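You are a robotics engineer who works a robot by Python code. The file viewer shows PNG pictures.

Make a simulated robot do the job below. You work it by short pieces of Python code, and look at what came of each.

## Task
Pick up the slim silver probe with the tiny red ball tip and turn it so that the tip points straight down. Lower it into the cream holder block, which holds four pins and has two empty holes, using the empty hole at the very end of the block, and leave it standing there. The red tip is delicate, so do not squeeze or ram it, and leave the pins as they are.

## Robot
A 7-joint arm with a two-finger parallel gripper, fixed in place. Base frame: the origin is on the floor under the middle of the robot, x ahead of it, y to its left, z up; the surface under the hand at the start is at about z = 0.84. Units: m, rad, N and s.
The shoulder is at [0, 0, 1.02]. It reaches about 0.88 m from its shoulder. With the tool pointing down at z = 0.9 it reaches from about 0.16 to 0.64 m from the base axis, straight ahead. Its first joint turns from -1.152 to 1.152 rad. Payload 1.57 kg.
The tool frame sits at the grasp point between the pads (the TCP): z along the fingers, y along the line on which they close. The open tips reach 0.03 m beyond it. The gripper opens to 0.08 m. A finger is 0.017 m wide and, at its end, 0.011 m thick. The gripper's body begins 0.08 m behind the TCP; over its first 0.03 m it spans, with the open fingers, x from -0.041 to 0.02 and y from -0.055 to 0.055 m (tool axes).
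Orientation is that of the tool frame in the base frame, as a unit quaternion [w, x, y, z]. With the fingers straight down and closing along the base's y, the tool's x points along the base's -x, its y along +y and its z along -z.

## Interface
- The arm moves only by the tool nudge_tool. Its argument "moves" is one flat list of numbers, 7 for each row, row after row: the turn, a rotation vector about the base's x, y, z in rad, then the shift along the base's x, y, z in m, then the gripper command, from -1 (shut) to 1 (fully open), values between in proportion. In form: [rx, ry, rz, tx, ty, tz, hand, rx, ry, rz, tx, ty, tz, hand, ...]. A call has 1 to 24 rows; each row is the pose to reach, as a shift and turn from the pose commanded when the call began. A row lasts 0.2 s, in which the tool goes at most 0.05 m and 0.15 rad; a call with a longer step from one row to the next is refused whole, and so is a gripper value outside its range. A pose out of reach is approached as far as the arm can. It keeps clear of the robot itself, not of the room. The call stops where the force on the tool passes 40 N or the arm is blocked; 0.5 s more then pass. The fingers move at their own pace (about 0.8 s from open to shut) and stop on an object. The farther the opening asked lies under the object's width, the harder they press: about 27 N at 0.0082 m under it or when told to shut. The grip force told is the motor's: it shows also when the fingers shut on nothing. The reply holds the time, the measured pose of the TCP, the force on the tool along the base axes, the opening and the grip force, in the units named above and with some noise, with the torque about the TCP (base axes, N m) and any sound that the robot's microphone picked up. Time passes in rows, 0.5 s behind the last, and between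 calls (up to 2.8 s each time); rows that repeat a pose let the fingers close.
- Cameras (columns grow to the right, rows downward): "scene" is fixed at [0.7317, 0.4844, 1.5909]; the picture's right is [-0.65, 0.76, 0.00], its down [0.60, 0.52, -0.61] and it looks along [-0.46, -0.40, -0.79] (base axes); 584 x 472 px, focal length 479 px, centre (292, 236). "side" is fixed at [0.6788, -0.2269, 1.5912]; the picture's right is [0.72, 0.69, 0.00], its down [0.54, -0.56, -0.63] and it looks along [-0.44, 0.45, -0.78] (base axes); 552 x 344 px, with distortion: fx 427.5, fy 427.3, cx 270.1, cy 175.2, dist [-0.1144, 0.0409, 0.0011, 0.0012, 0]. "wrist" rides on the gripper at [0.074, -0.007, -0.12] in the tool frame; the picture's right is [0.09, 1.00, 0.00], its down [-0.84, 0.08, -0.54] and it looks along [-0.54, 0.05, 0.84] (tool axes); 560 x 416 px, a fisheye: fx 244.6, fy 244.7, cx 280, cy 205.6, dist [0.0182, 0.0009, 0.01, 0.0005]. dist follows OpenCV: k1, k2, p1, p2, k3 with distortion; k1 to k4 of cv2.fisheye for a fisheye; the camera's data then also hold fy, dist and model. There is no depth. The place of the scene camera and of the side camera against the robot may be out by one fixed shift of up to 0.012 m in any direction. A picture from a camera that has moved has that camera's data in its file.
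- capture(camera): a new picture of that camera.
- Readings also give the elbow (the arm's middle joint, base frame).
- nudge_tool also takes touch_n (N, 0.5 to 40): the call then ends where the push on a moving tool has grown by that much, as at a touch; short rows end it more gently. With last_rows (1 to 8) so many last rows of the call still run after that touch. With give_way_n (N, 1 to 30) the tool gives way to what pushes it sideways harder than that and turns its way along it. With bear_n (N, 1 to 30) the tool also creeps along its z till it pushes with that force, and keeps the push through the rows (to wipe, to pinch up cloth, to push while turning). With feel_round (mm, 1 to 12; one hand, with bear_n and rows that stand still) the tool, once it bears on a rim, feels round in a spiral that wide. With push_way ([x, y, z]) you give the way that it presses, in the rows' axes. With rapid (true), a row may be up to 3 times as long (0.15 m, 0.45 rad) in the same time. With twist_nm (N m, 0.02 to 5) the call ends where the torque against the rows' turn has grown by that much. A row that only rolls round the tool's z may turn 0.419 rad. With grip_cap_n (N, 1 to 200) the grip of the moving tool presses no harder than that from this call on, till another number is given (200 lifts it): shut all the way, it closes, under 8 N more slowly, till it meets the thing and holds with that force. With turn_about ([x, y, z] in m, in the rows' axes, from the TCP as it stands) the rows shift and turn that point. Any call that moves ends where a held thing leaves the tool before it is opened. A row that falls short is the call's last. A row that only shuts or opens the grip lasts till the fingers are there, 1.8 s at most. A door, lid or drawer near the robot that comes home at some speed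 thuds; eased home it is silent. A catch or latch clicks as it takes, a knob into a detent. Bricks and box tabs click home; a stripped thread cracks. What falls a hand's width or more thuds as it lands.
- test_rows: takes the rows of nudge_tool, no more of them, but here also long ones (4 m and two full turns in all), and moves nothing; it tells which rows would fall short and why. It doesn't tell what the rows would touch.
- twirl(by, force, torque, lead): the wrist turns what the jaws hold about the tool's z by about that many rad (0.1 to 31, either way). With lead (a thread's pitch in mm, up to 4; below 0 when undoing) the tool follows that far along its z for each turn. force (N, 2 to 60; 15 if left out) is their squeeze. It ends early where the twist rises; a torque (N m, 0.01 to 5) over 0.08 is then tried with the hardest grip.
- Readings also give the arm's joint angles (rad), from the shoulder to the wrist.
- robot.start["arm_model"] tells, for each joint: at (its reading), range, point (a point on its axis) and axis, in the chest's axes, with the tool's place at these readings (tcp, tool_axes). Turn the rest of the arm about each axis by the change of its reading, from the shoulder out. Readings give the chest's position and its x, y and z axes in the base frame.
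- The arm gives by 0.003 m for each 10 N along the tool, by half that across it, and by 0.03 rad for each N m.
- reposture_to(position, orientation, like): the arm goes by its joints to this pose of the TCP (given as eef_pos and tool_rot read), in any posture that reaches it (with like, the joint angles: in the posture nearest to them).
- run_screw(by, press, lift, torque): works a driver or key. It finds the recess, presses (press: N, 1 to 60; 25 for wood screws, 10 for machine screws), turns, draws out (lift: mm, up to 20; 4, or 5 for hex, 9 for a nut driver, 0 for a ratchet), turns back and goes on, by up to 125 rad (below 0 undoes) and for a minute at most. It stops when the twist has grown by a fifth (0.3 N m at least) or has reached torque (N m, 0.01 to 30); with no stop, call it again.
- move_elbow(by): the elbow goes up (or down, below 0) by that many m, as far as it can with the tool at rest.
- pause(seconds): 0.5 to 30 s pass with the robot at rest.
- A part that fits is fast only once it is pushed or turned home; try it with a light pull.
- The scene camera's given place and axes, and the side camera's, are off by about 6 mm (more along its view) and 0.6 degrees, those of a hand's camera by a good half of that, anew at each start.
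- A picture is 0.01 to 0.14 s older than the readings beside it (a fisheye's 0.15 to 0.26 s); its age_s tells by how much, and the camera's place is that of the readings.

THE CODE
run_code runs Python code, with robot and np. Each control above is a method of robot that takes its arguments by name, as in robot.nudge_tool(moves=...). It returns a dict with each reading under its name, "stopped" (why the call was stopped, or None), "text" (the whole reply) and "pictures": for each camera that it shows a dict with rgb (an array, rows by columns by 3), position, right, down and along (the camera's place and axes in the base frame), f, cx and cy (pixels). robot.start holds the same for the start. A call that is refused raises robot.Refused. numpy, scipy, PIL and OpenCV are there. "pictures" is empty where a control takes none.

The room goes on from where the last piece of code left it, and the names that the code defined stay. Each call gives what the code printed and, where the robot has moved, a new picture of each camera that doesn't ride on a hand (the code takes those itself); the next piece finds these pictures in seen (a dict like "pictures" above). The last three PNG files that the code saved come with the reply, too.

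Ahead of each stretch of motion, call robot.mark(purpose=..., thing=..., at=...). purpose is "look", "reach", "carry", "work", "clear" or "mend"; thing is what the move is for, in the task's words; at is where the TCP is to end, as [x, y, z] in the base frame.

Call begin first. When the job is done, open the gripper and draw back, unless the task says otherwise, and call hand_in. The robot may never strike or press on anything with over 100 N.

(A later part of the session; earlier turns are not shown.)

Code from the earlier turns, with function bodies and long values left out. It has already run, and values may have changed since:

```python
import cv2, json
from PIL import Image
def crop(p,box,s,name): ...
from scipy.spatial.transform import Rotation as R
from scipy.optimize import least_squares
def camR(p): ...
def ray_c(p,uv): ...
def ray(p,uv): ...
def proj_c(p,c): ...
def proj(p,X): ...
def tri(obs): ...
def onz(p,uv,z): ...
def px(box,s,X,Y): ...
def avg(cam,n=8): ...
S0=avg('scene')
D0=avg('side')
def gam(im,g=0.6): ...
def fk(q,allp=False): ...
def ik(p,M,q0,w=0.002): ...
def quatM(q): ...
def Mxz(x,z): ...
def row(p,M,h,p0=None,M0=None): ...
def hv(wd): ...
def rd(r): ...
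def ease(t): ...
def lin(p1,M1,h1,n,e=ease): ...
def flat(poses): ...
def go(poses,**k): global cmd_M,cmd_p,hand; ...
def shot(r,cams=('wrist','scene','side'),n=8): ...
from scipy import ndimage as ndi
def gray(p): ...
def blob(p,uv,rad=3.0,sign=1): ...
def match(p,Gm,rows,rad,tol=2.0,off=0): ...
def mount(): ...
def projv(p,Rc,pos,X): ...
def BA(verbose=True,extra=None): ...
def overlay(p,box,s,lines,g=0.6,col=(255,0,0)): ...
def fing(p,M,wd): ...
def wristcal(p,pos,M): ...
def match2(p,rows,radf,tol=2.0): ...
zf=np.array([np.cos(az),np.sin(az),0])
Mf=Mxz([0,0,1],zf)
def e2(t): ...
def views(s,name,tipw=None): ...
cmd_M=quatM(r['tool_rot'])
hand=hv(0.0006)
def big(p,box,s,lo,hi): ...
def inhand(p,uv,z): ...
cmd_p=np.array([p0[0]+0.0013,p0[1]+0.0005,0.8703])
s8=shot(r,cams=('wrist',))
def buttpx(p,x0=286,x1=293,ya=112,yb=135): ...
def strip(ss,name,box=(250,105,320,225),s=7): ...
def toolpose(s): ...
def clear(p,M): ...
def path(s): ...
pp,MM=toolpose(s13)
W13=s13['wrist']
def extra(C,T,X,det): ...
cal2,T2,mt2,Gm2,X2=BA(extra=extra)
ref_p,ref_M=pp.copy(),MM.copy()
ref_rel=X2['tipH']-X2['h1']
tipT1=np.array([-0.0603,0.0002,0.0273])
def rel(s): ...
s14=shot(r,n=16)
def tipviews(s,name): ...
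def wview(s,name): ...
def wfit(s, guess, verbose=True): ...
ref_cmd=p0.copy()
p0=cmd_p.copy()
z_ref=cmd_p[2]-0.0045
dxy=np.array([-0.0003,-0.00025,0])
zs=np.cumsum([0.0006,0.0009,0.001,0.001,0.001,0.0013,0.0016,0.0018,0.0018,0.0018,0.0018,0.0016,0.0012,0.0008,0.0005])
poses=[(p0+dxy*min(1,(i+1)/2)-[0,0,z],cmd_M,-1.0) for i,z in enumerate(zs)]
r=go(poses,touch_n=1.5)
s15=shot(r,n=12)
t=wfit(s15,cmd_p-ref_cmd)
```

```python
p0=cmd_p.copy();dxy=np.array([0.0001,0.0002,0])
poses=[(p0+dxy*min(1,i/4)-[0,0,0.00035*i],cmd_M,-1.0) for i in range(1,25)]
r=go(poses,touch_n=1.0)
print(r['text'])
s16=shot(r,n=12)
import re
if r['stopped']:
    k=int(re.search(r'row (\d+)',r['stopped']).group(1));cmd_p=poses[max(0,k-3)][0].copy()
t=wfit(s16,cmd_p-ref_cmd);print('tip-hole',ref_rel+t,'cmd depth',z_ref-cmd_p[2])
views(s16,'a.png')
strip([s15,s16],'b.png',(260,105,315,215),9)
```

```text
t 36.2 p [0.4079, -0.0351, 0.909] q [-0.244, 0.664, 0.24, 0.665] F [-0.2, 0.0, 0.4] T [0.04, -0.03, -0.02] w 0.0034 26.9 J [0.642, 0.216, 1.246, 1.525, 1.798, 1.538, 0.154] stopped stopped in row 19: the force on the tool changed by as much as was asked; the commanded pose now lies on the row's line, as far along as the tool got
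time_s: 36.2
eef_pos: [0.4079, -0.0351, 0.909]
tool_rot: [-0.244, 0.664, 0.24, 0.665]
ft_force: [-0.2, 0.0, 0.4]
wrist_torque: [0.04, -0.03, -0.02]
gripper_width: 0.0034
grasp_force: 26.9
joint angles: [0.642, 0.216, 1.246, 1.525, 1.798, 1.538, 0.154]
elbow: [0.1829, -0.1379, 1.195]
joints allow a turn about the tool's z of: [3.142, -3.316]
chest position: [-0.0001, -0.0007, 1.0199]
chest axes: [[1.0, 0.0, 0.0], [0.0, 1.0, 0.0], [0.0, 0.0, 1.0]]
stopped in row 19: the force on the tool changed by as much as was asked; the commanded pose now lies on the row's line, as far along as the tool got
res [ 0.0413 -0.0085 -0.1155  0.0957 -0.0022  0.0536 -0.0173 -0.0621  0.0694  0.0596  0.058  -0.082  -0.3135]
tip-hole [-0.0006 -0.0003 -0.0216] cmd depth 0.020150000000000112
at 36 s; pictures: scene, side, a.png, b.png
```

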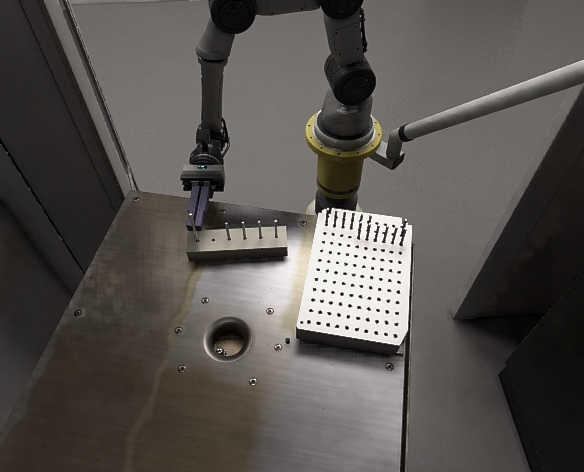

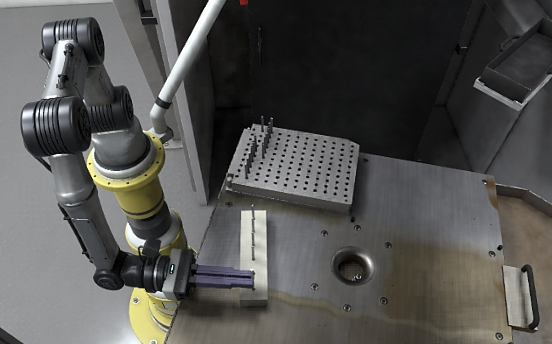

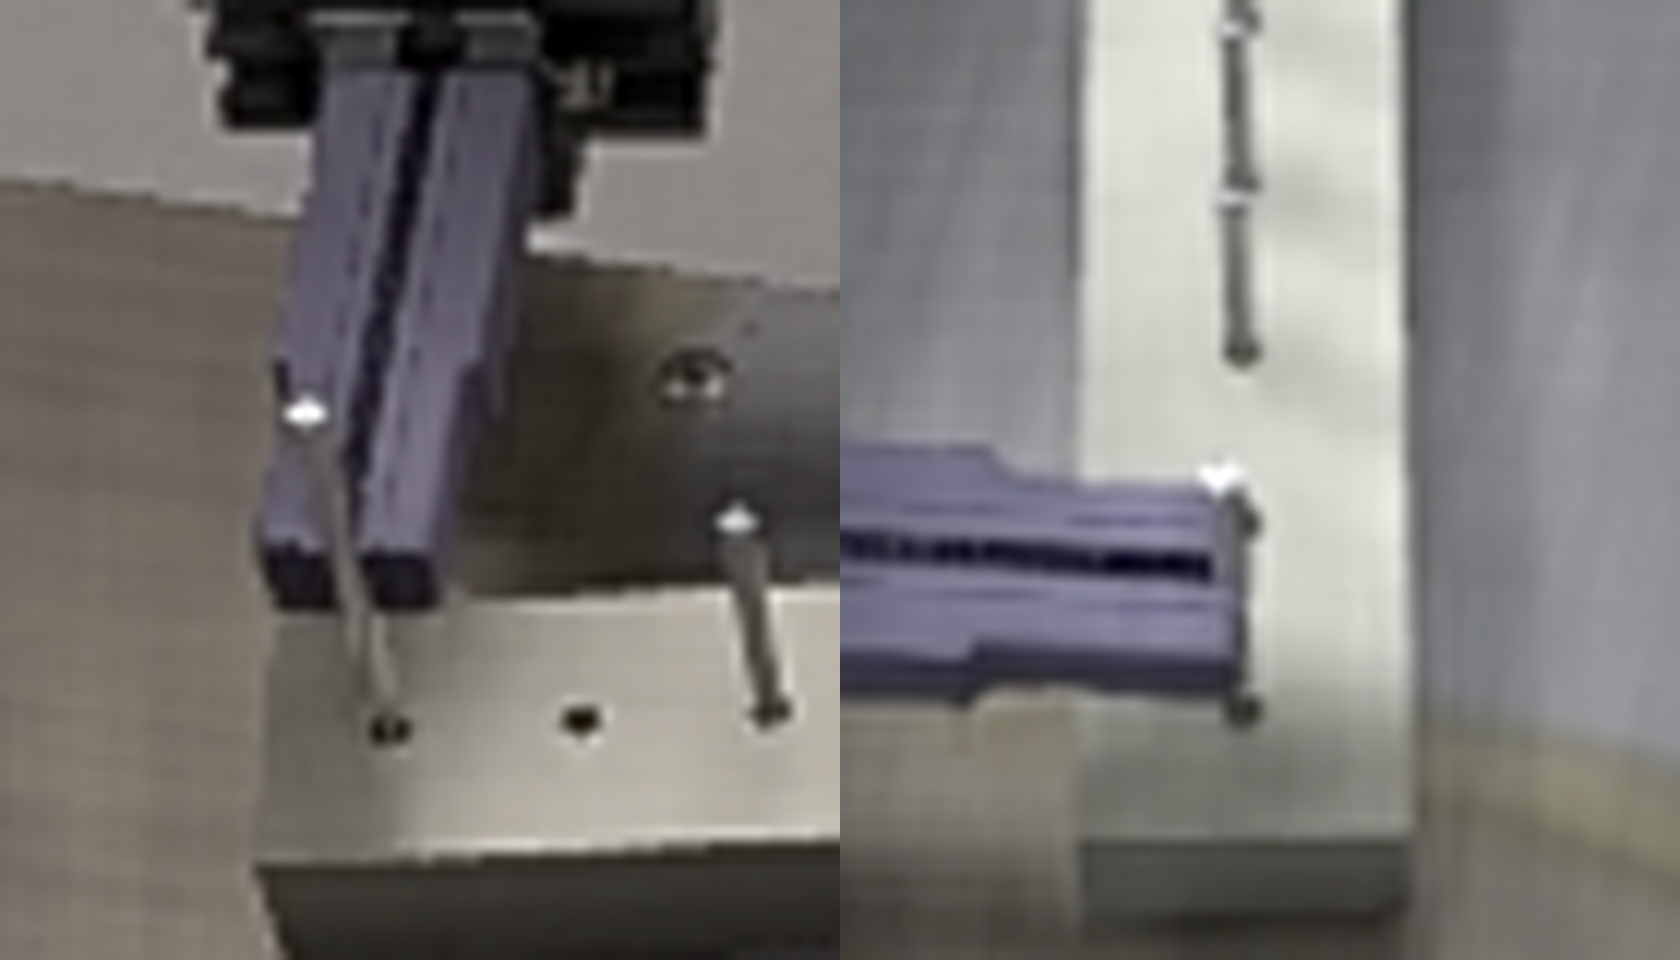

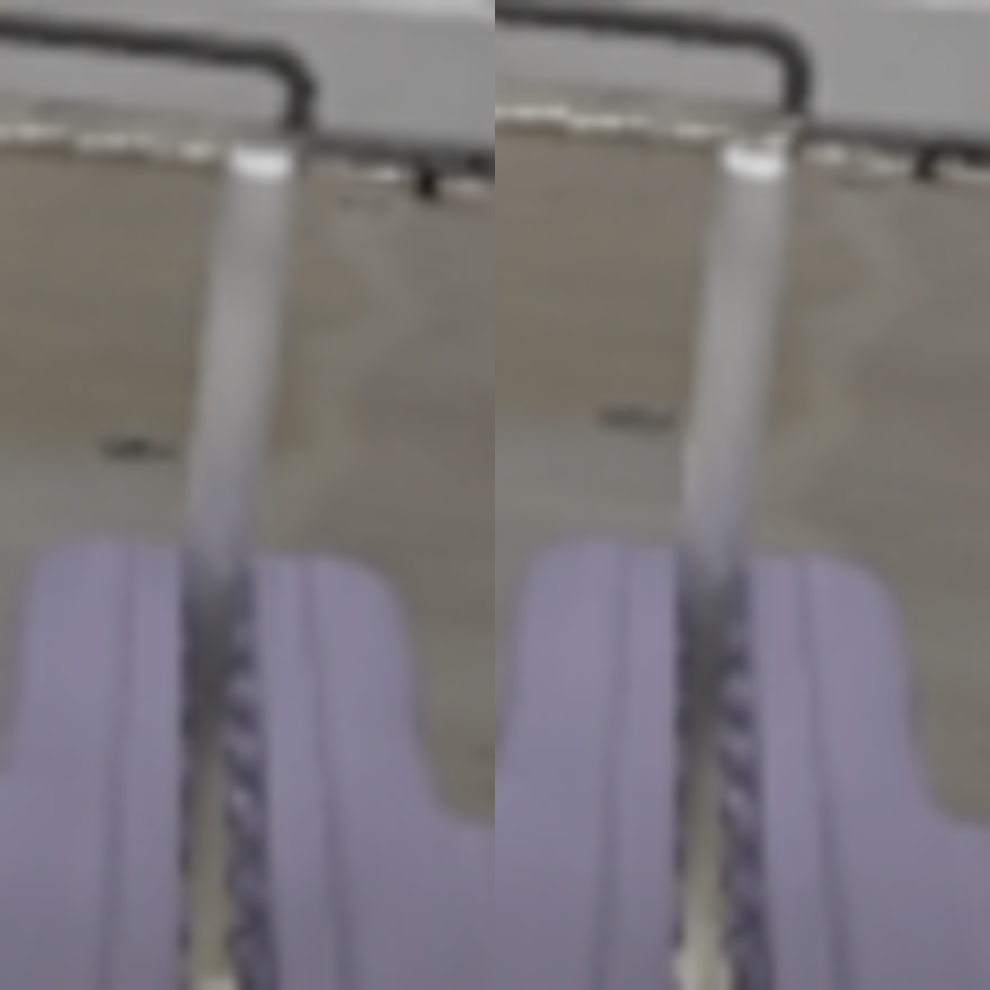

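```python
r=robot.pause(seconds=1.0);rd(r);print(r['text'])
```

```text
t 37.2 p [0.4079, -0.0351, 0.909] q [-0.244, 0.665, 0.239, 0.665] F [0.4, -0.4, 0.8] T [0.02, -0.03, 0.01] w 0.0034 27.3 J [0.642, 0.216, 1.246, 1.525, 1.798, 1.538, 0.154] stopped None
time_s: 37.2
eef_pos: [0.4079, -0.0351, 0.909]
tool_rot: [-0.244, 0.665, 0.239, 0.665]
ft_force: [0.4, -0.4, 0.8]
mean force: [-0.2, 0.29, 0.18]
wrist_torque: [0.02, -0.03, 0.01]
gripper_width: 0.0034
grasp_force: 27.3
joint angles: [0.642, 0.216, 1.246, 1.525, 1.798, 1.538, 0.154]
elbow: [0.1829, -0.1379, 1.195]
chest position: [-0.0001, -0.0007, 1.0199]
chest axes: [[1.0, 0.0, 0.0], [0.0, 1.0, 0.0], [0.0, 0.0, 1.0]]
at 37 s; pictures: scene, side
```

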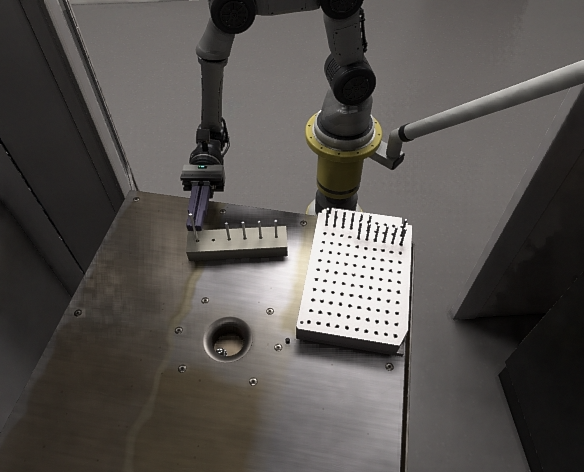

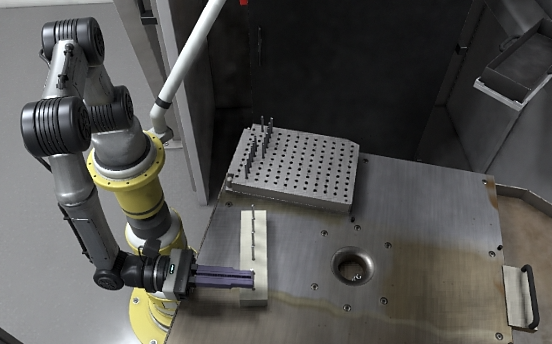

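```python
p0=cmd_p.copy()
poses=[(p0.copy(),cmd_M,hv(wd)) for wd in(0.007,0.011,0.017,0.024,0.031)]
n=10
for i in range(1,n+1):
    e=ease(i/n);poses.append((p0-zf*0.07*e+np.array([0,0,0.05*e**2]),cmd_M,hv(0.031+0.049*np.clip((e-0.15)/0.85,0,1))))
print(robot.test_rows(moves=flat(poses))['text'],[clear(p,M)[1:] for p,M,_ in poses[4::3]])
robot.mark(purpose='clear',thing='silver probe',at=[float(v) for v in poses[-1][0]])
r=go(poses)
print(r['text'])
s17=shot(r,n=12)
crop(gam(s17['wrist']['rgb'],0.8),(110,150,370,300),5,'a.png')
a=cv2.resize(gam(s17['scene']['rgb'],0.8)[195:270,175:300],None,fx=8,fy=8,interpolation=cv2.INTER_CUBIC)
b=cv2.resize(gam(S0['rgb'],0.8)[195:270,175:300],None,fx=8,fy=8,interpolation=cv2.INTER_CUBIC)
Image.fromarray(np.vstack([a,b])).save('b.png')
Image.fromarray(np.hstack([cv2.resize(q['rgb'][195:315,225:285],None,fx=9,fy=9,interpolation=cv2.INTER_CUBIC) for q in(s17['side'],D0)])).save('c.png')
```

```text
every row is in reach [array([0.032, 0.074, 0.124]), array([0.034, 0.089, 0.139]), array([0.052, 0.121, 0.17 ]), array([0.075, 0.149, 0.196])]
t 40.6 p [0.3534, -0.083, 0.9598] q [-0.242, 0.666, 0.239, 0.664] F [-1.0, 0.0, 0.1] T [0.02, 0.02, -0.03] w 0.0786 0.2 J [0.88, 0.061, 1.187, 1.663, 1.567, 1.571, 0.237] stopped None
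time_s: 40.6
eef_pos: [0.3534, -0.083, 0.9598]
tool_rot: [-0.242, 0.666, 0.239, 0.664]
ft_force: [-1.0, 0.0, 0.1]
wrist_torque: [0.02, 0.02, -0.03]
gripper_width: 0.0786
grasp_force: 0.2
joint angles: [0.88, 0.061, 1.187, 1.663, 1.567, 1.571, 0.237]
elbow: [0.1284, -0.1514, 1.2362]
joints allow a turn about the tool's z of: [2.967, -3.491]
chest position: [-0.0001, -0.0007, 1.0199]
chest axes: [[1.0, 0.0, 0.0], [0.0, 1.0, 0.0], [0.0, 0.0, 1.0]]
at 41 s; pictures: scene, side, a.png, b.png, c.png
```

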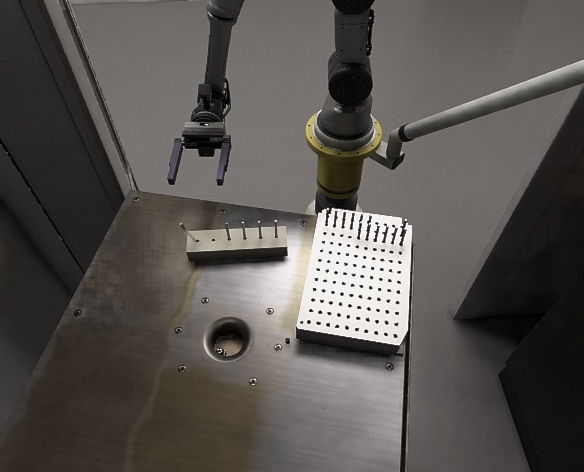

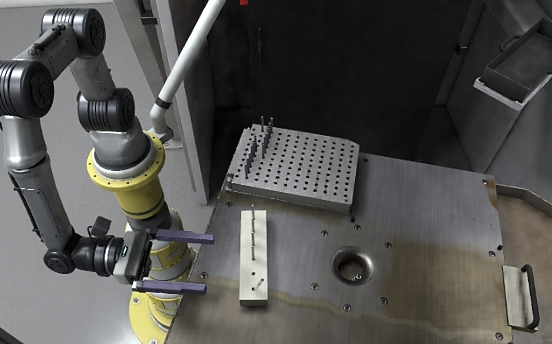

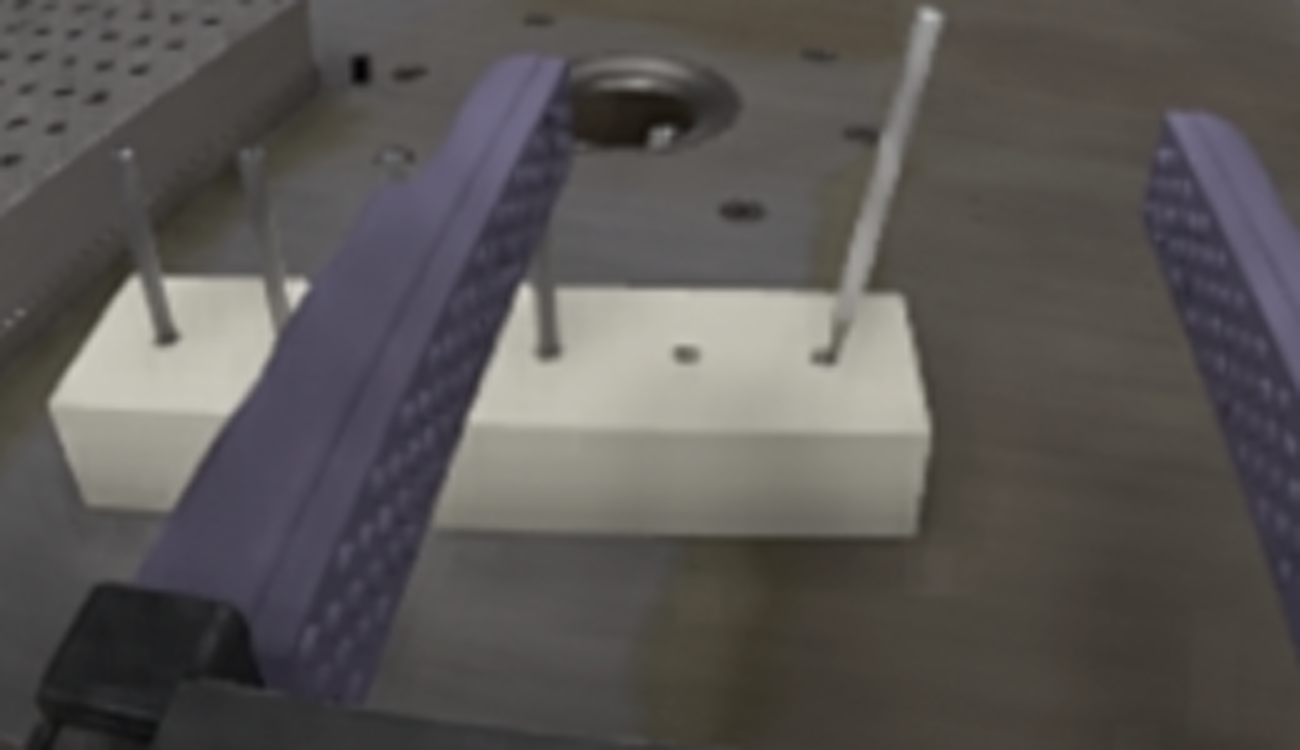

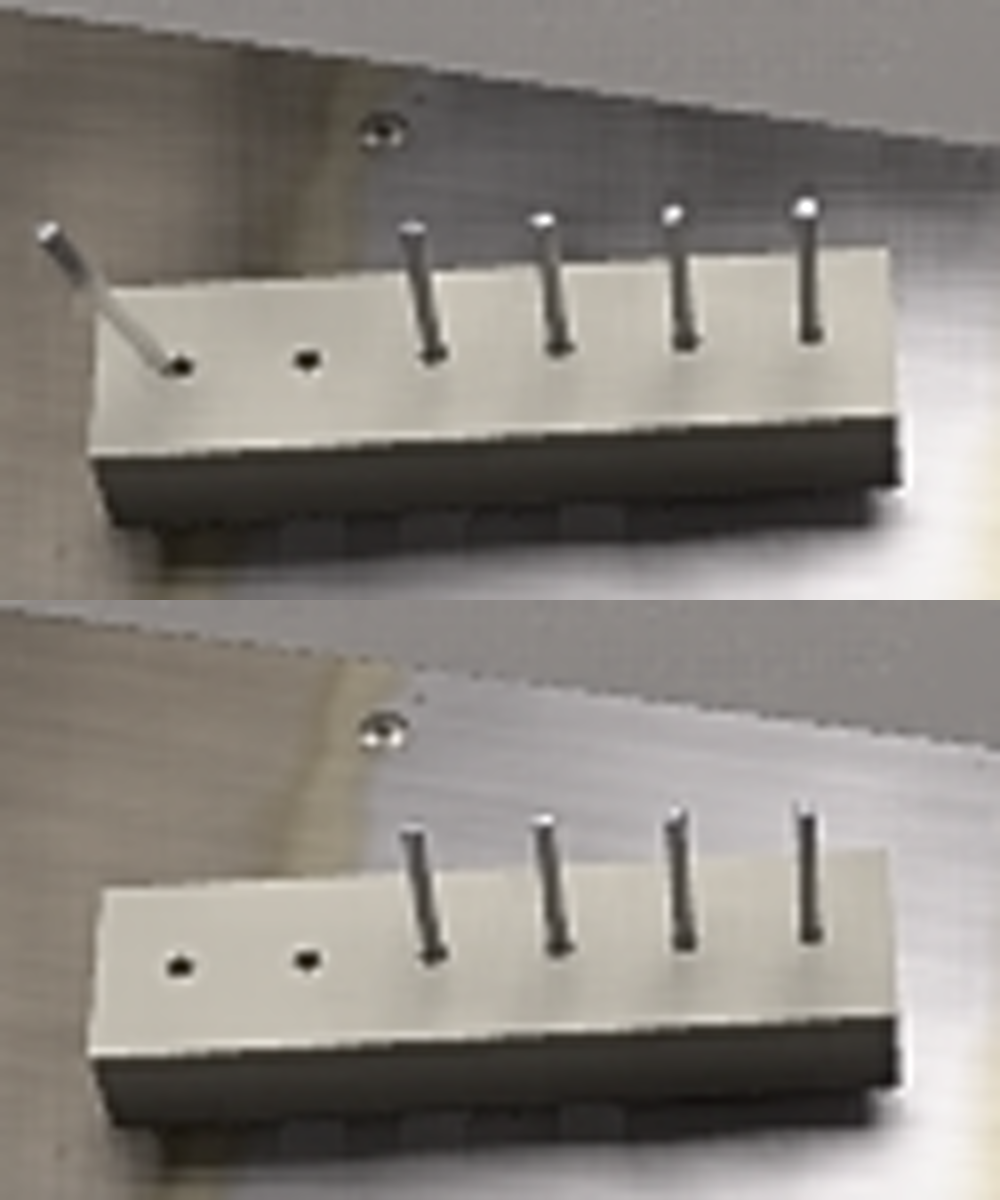

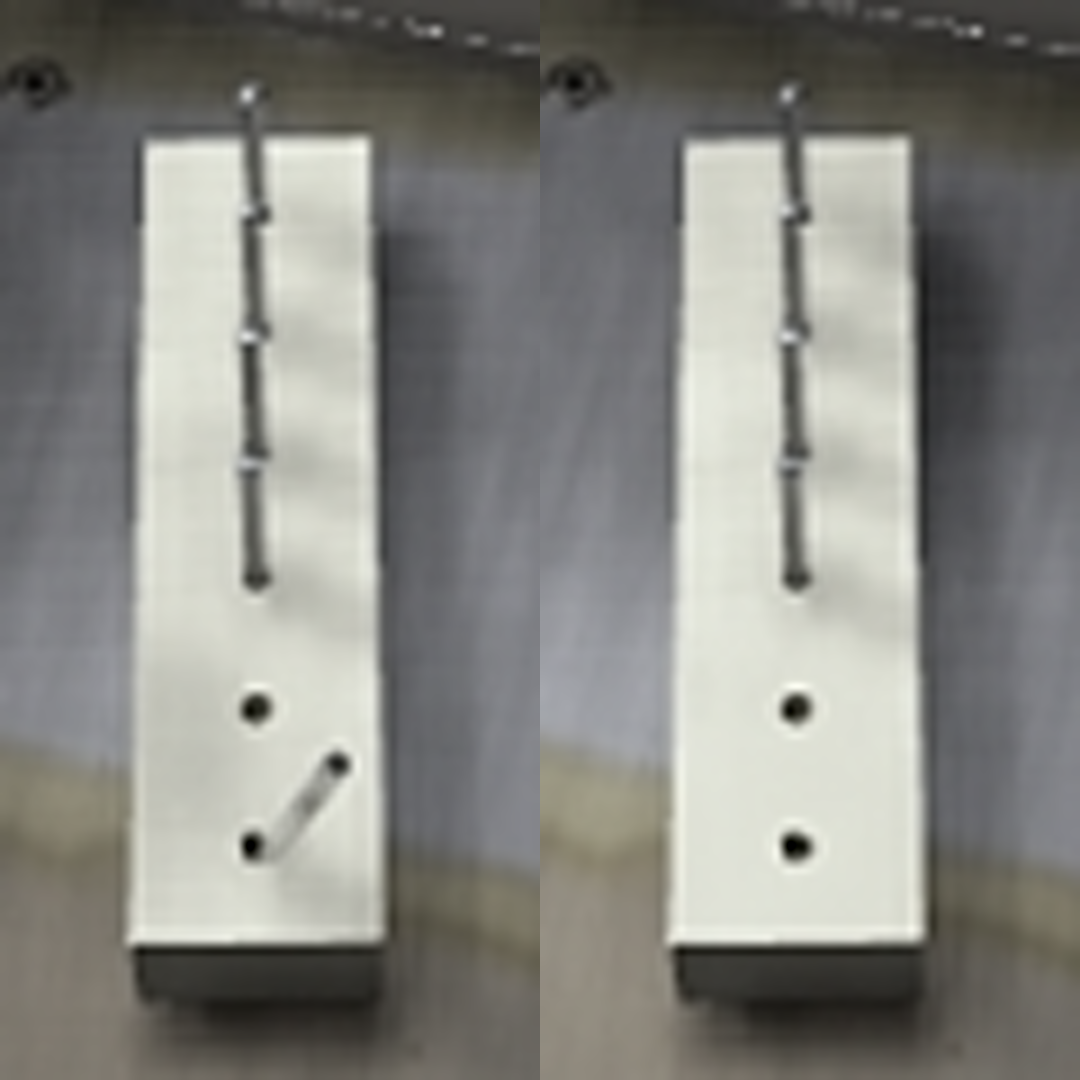

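```python
s18=shot(r,n=12)
print('change since release',np.abs(s18['scene']['rgbf']-s17['scene']['rgbf'])[200:270,170:300].max())
bS=px((175,195),8,48,232);bD=px((225,195),9,338,763)
bw=tri([(cal2['S'],bS),(cal2['D'],bD)]);print(bw,bw[0]-X2['h1'])
a,b=toolpose(s18);Rc=mt2[1]@b.T
Wc=dict(s18['wrist'],position=a+b@mt2[0],right=Rc[0],down=Rc[1],along=Rc[2])
# put the wrist camera on the block by its holes
obsw={'h1':(824,357),'h2':(686,354),'h3':(547,352),'h6':(166,339),'c4':(49,403),'c1':(931,434),'c2':(904,295)}
uv=np.array([px((110,150),5,*v) for v in obsw.values()]);Xs=np.array([X2[k] for k in obsw])
sol=least_squares(lambda t:(projv(Wc,Rc,Wc['position']+t,Xs)-uv).ravel(),np.zeros(3),x_scale=0.001);print(sol.x,sol.fun)
Wc['position']=Wc['position']+sol.x
B=tri([(cal2['S'],bS),(cal2['D'],bD),(Wc,px((110,150),5,931,14))]);print(B,B[0]-X2['h1'])
Sh=tri([(cal2['D'],px((225,195),9,275,848)),(cal2['S'],px((175,195),8,157,358)),(Wc,px((110,150),5,843,320))]);print('shoulder',Sh,Sh[0]-X2['h1'])
ax=B[0]-Sh[0];print(np.linalg.norm(ax));ax/=np.linalg.norm(ax);print('lean',np.degrees(np.arccos(ax[2])),'ball',B[0]-ax*0.099-X2['h1'])
crop(s18['wrist'],(255,145,315,235),12,'a.png')
crop(gam(s8['wrist']['rgb'],0.8),(262,205,295,255),20,'b.png')
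for v in[(1030,903),(1022,985),(1008,1137)]: print(inhand(s8['wrist'],px((240,105),8,v[0]-720,v[1]),0.0275))
```

```text
change since release 1.3333333333333321
(array([ 0.4531, -0.0197,  0.9431]), [0.0001, 0.0001]) [0.024  0.0006 0.0737]
[-0.0007  0.0019 -0.0063] [ 0.1134  0.1593  0.1096  0.1781  0.3716 -0.1345  0.0528 -0.2107 -0.2277  0.4228 -0.1612 -0.1177 -0.3175 -0.3263]
(array([ 0.4532, -0.0199,  0.9432]), [0.0003, 0.0002, 0.0004]) [0.0242 0.0004 0.0737]
shoulder (array([ 0.4344, -0.0205,  0.8774]), [0.0005, 0.0005, 0.0004]) [ 0.0054 -0.0002  0.008 ]
0.06840765237534138
lean 15.987779312649137 ball [-0.0031 -0.0005 -0.0214]
[-0.0311  0.      0.0275]
[-0.0407  0.0001  0.0275]
[-0.0602  0.0004  0.0275]
at 41 s; pictures: a.png, b.png
```

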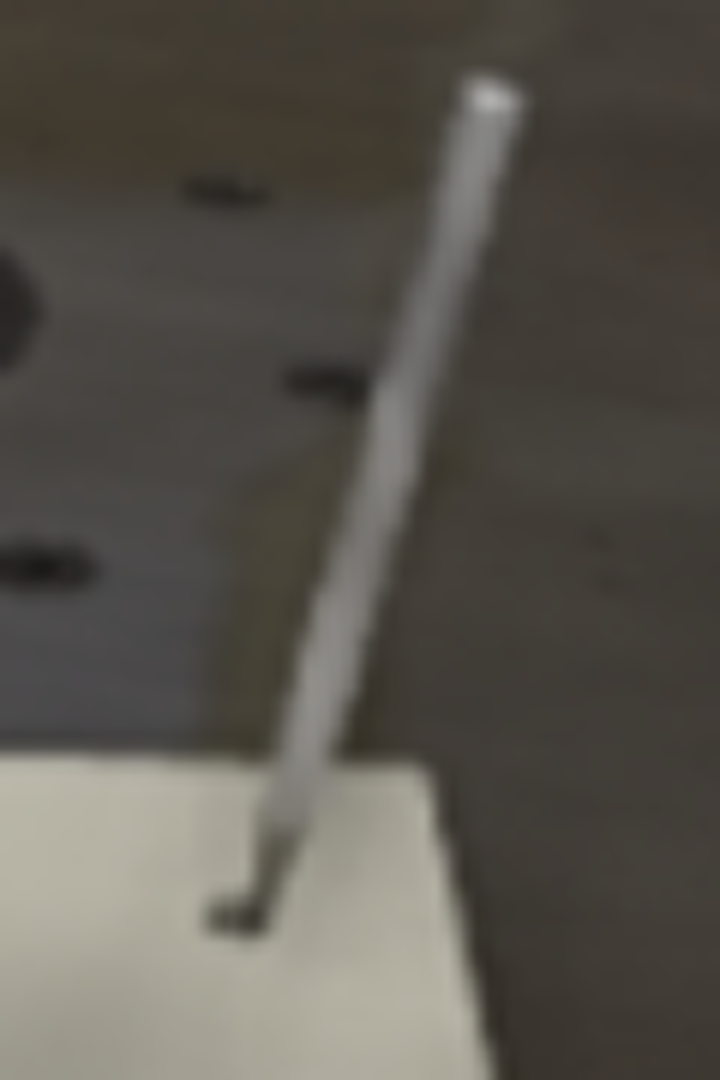

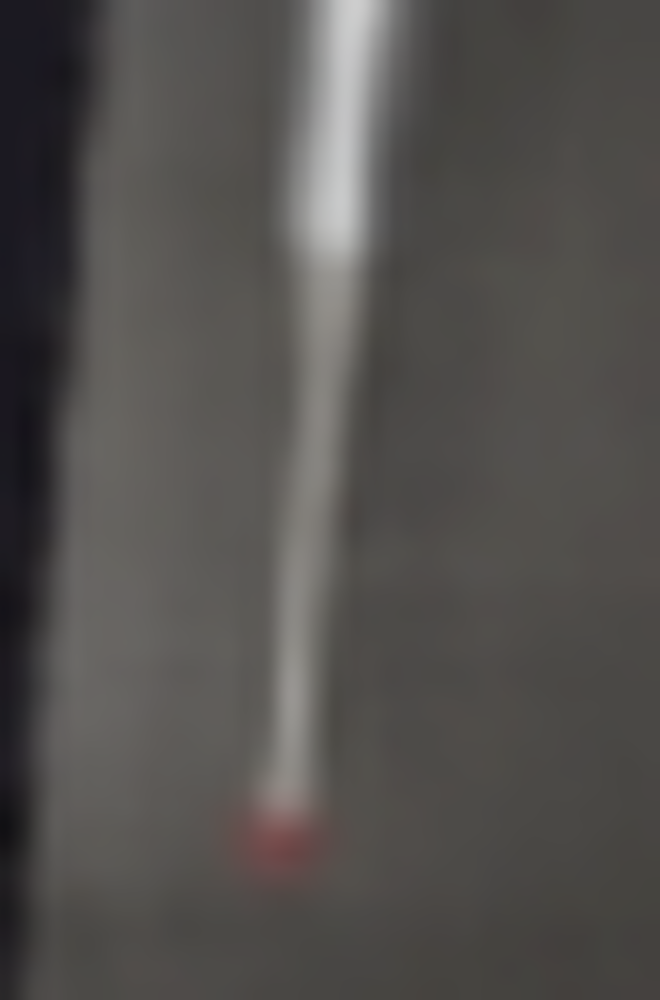

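```python
Hh=X2['h1'].copy();yb=X2['h1']-X2['h6'];yb[2]=0;yb/=np.linalg.norm(yb);zb=np.array([-yb[1],yb[0],0]);up=np.array([0,0,1.]);print(yb,zb)
dR=T2['W13'][1]@Mf.T
dp=T2['W13'][0]-ref_cmd+np.array([-0.0005,-0.0003,-0.0010])   # true minus commanded, as last measured at the hole
ball=B[0]-ax*0.099
th=np.arctan2(ax@zb,ax[2]);print(np.degrees(th))
xa=np.sin(th)*zb+np.cos(th)*up;za=np.cos(th)*zb-np.sin(th)*up
ball0=Hh+zb*((ball-Hh)@zb)+up*((ball-Hh)@up)-yb*0.0004
Mt=Mxz(xa,za);pt=ball0+xa*0.072-za*0.022
Mc=dR.T@Mt;pc=pt-dp;print(pt,pc,cmd_p)
n=10;rv=R.from_matrix(Mc@cmd_M.T).as_rotvec();poses=[];D_=pc-cmd_p;Df=za*(D_@za)
for i in range(1,n+1):
    e=ease(i/n);e1=ease(min(1,i/7))
    poses.append((cmd_p+Df*e+(D_-Df)*e1,R.from_rotvec(rv*e1).as_matrix()@cmd_M,hand+(hv(0.046)-hand)*min(1,i/4)))
for p,M,h in poses:
    pT,MT=p+dp,dR@M;L=(np.array([ball+ax*s for s in np.linspace(0.03,0.099,40)])-pT)@MT;k=np.argmin(abs(L[:,0]))
    print(L[k],round((h+1)*0.04,3),'pin',(X2['p3top']-pT)@MT)
print(robot.test_rows(moves=flat(poses))['text'])
```

```text
[ 0.7045 -0.7097  0.    ] [0.7097 0.7045 0.    ]
11.83545961081301
[ 0.4221 -0.0265  0.923 ] [ 0.4248 -0.0246  0.9239] [ 0.3568 -0.0813  0.9591]
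[-0.0122  0.0156  0.1142] 0.072 pin [-0.0389 -0.0594  0.0913]
[-0.0054  0.0162  0.1077] 0.063 pin [-0.0326 -0.059   0.0864]
[-0.0001  0.0163  0.097 ] 0.054 pin [-0.0244 -0.0588  0.0785]
[-0.      0.0152  0.0834] 0.046 pin [-0.0162 -0.0587  0.0681]
[0.0001 0.0139 0.0691] 0.046 pin [-0.0095 -0.0589  0.0559]
[-0.0006  0.0127  0.055 ] 0.046 pin [-0.0052 -0.0593  0.043 ]
[-0.0008  0.0122  0.0422] 0.046 pin [-0.0037 -0.0595  0.0306]
[-0.0008  0.0122  0.0317] 0.046 pin [-0.0037 -0.0595  0.0201]
[-0.0008  0.0122  0.0246] 0.046 pin [-0.0037 -0.0595  0.013 ]
[-0.0008  0.0122  0.022 ] 0.046 pin [-0.0037 -0.0595  0.0104]
every row is in reach
at 41 s; pictures: scene, side
```

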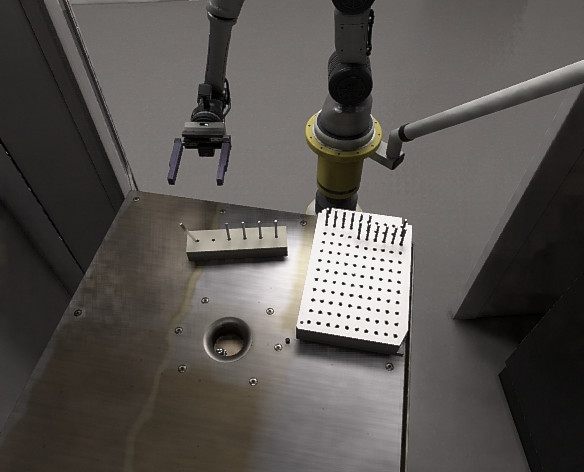

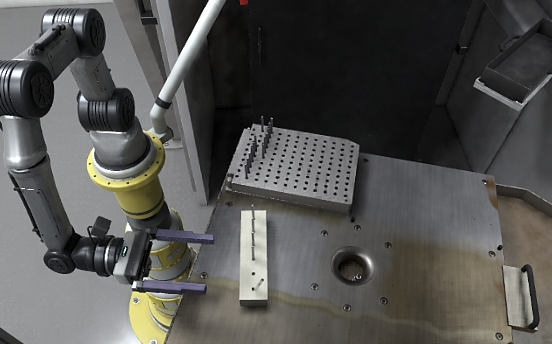

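```python
robot.mark(purpose='mend',thing='silver probe',at=[float(v) for v in pc])
r=go(poses)
s19=shot(r,n=12)
crop(gam(s19['wrist']['rgb'],0.8),(70,110,370,300),5,'a.png')
views(s19,'b.png')
def wcam(s,p,M):
    Rc=mt2[1]@M.T;return dict(s['wrist'],position=p+M@mt2[0],right=Rc[0],down=Rc[1],along=Rc[2])
Wc=wcam(s19,cmd_p+dp,dR@cmd_M)
Image.fromarray(overlay(Wc,(70,110,370,300),5,[X2['h%d'%i] for i in range(1,7)]+[X2['c4'],X2['c1'],X2['c2'],B[0],X2['p3top'],X2['p6top']],0.8)).save('c.png')
```

```text
t 43.0 p [0.4237, -0.0254, 0.924] q [-0.238, 0.717, 0.296, 0.584] F [0.0, -0.2, 0.6] T [0.01, 0.0, 0.02] w 0.0462 0.2 J [0.581, 0.112, 1.126, 1.587, 1.707, 1.311, 0.318] stopped None
at 43 s; pictures: scene, side, a.png, b.png, c.png
```

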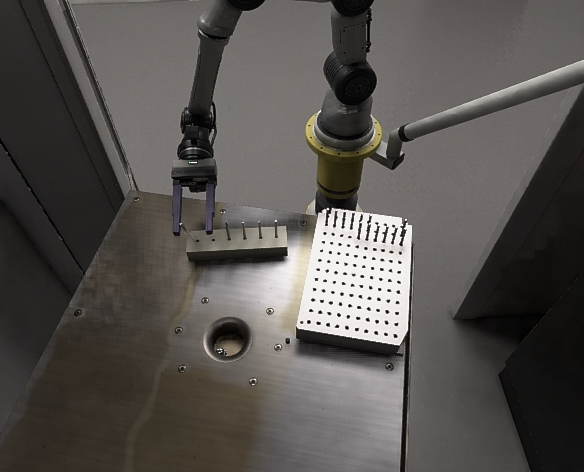

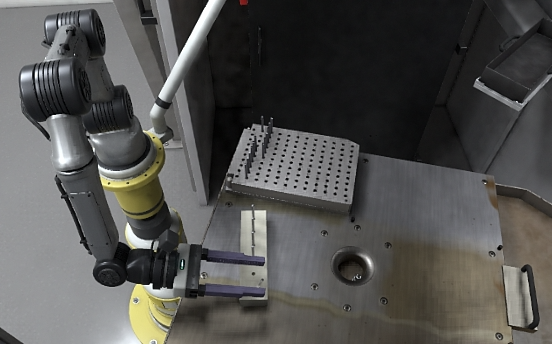

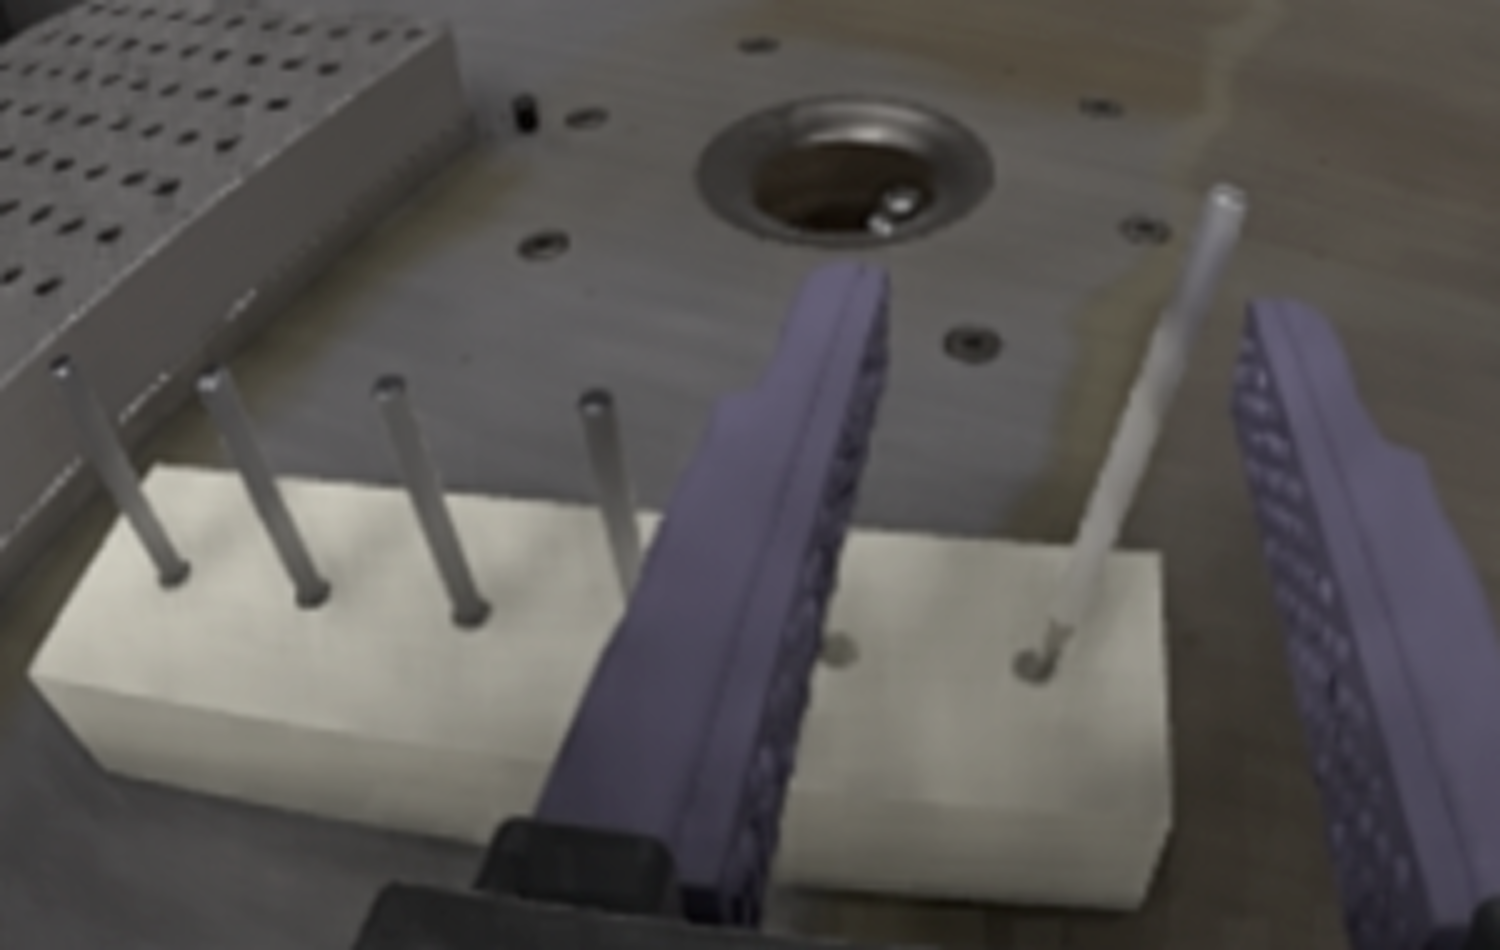

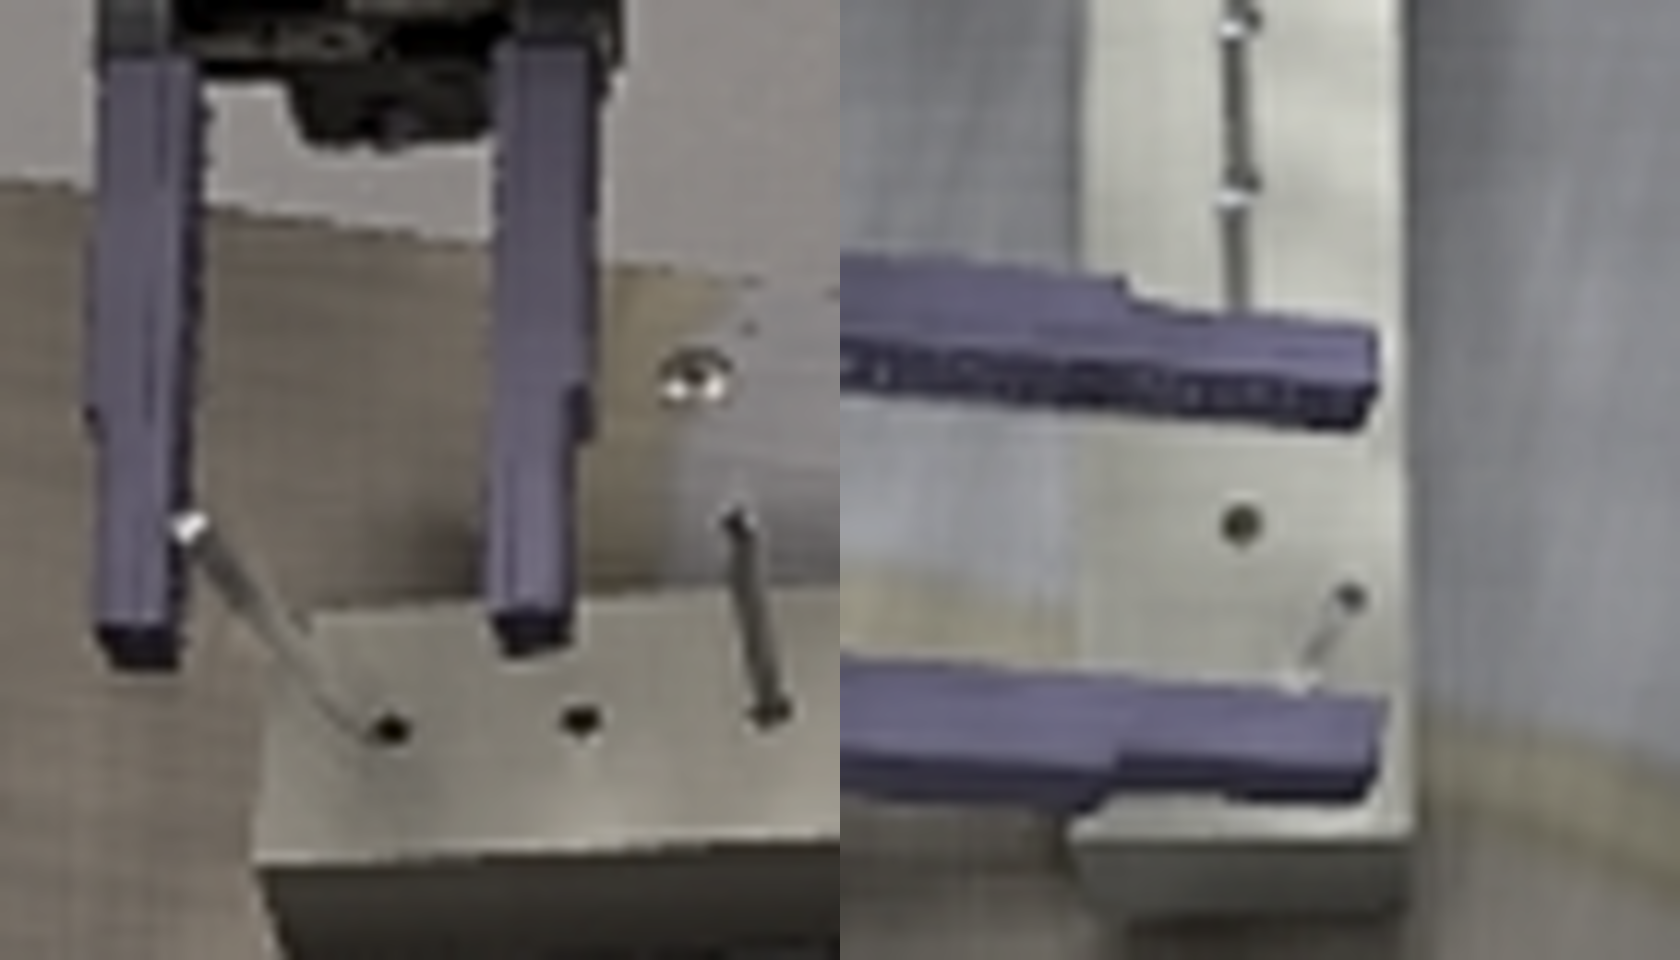

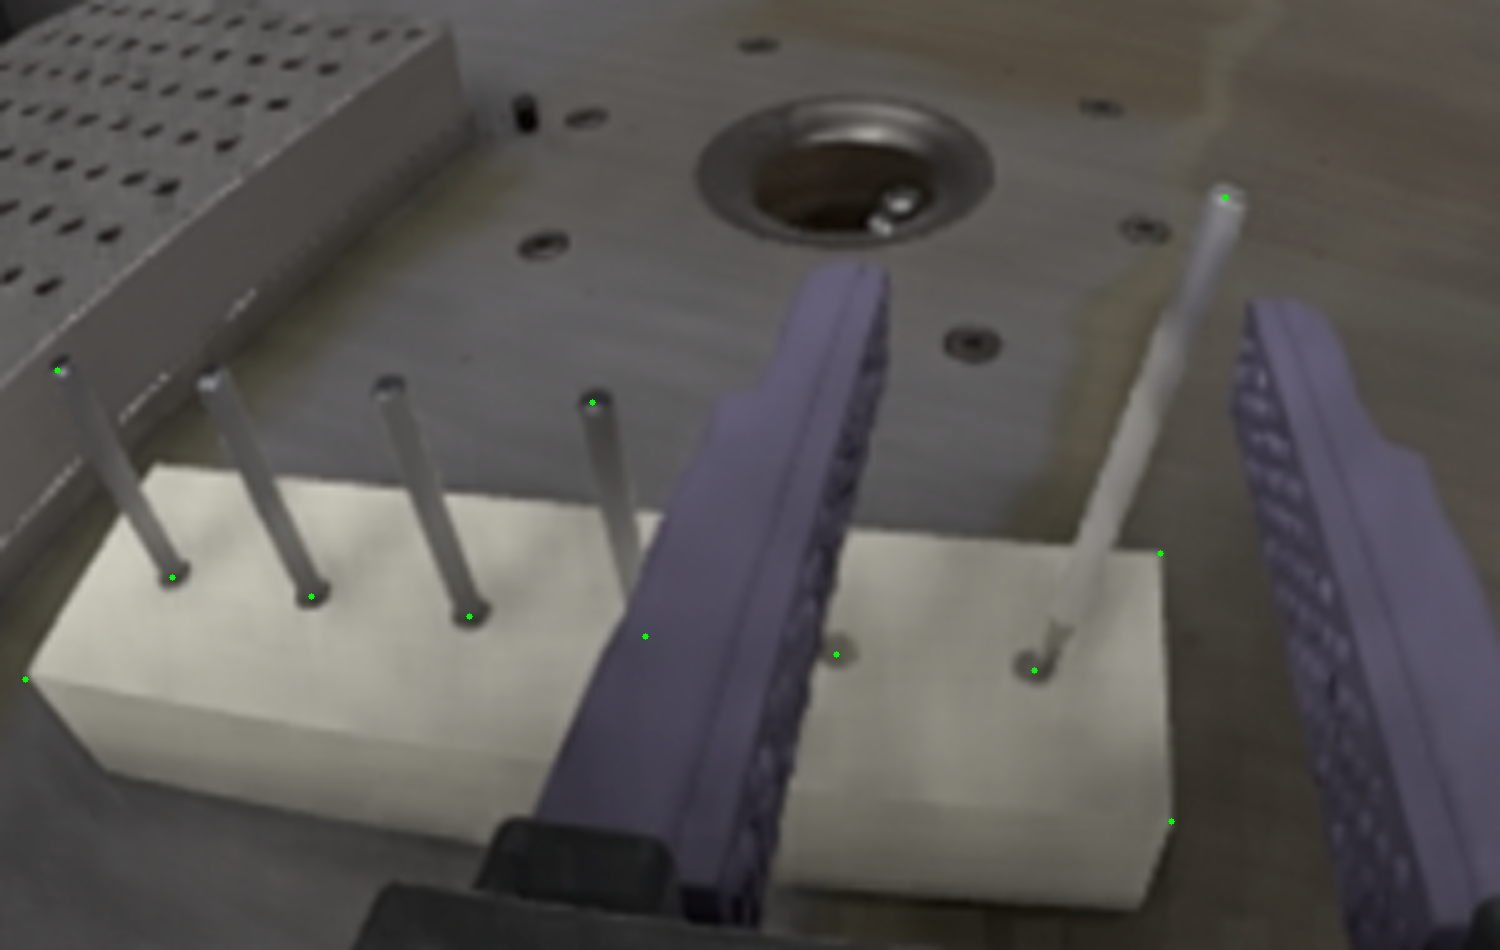

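```python
def handfit(s,obs,p,M):
    uv=np.array(list(obs.values()));Xs=np.array([X2[k] for k in obs])
    def f(x):
        M_=R.from_rotvec(x[3:]).as_matrix()@M;Rc=mt2[1]@M_.T
        return np.r_[(projv(s['wrist'],Rc,p+x[:3]+M_@mt2[0],Xs)-uv).ravel()/0.35,x[:3]/0.001,x[3:]/0.003]
    o=least_squares(f,np.zeros(6),x_scale=0.001);print('fit',o.x,np.abs(o.fun).max())
    return p+o.x[:3],R.from_rotvec(o.x[3:]).as_matrix()@M
ob={k:px((70,110),5,*v) for k,v in dict(h1=(1034,666),h2=(838,650),h4=(471,612),h5=(313,593),h6=(174,573),c4=(28,672),c1=(1171,822),c2=(1161,552),c3=(156,464),p3top=(596,401),s3=(972,344),s4=(543,245),s5=(1145,229),s6=(587,117),s7=(1101,108),s8=(758,45)).items()}
pT,MT=handfit(s19,ob,cmd_p+dp,dR@cmd_M);print('hole in hand',(Hh-pT)@MT,'ball',(ball-pT)@MT)
robot.mark(purpose='mend',thing='silver probe',at=[float(v) for v in cmd_p])
r=go([(cmd_p.copy(),cmd_M,hv(wd)) for wd in(0.034,0.026,0.018,0.012,0.007)]+[(cmd_p.copy(),cmd_M,-1.0)]*2)
print(r['text'])
s20=shot(r,n=12)
crop(gam(s20['wrist']['rgb'],0.8),(70,110,370,300),5,'a.png')
views(s20,'b.png')
```

```text
fit [-0.0006 -0.0004  0.0004 -0.0032 -0.0017  0.0012] 2.0270545100796817
hole in hand [-0.0507  0.0004  0.0209] ball [-0.0722 -0.0015  0.0229]
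t 44.8 p [0.4233, -0.0263, 0.9245] q [-0.239, 0.717, 0.296, 0.584] F [0.4, -0.2, -0.9] T [0.02, 0.03, -0.03] w 0.0034 26.9 J [0.583, 0.112, 1.127, 1.587, 1.703, 1.311, 0.318] stopped None
time_s: 44.8
eef_pos: [0.4233, -0.0263, 0.9245]
tool_rot: [-0.239, 0.717, 0.296, 0.584]
ft_force: [0.4, -0.2, -0.9]
mean force: [-0.08, -0.04, -0.04]
wrist_torque: [0.02, 0.03, -0.03]
gripper_width: 0.0034
grasp_force: 26.9
joint angles: [0.583, 0.112, 1.127, 1.587, 1.703, 1.311, 0.318]
elbow: [0.1705, -0.1124, 1.2369]
joints allow a turn about the tool's z of: [2.793, -3.491]
chest position: [-0.0001, -0.0007, 1.0199]
chest axes: [[1.0, 0.0, 0.0], [0.0, 1.0, 0.0], [0.0, 0.0, 1.0]]
at 45 s; pictures: scene, side, a.png, b.png
```

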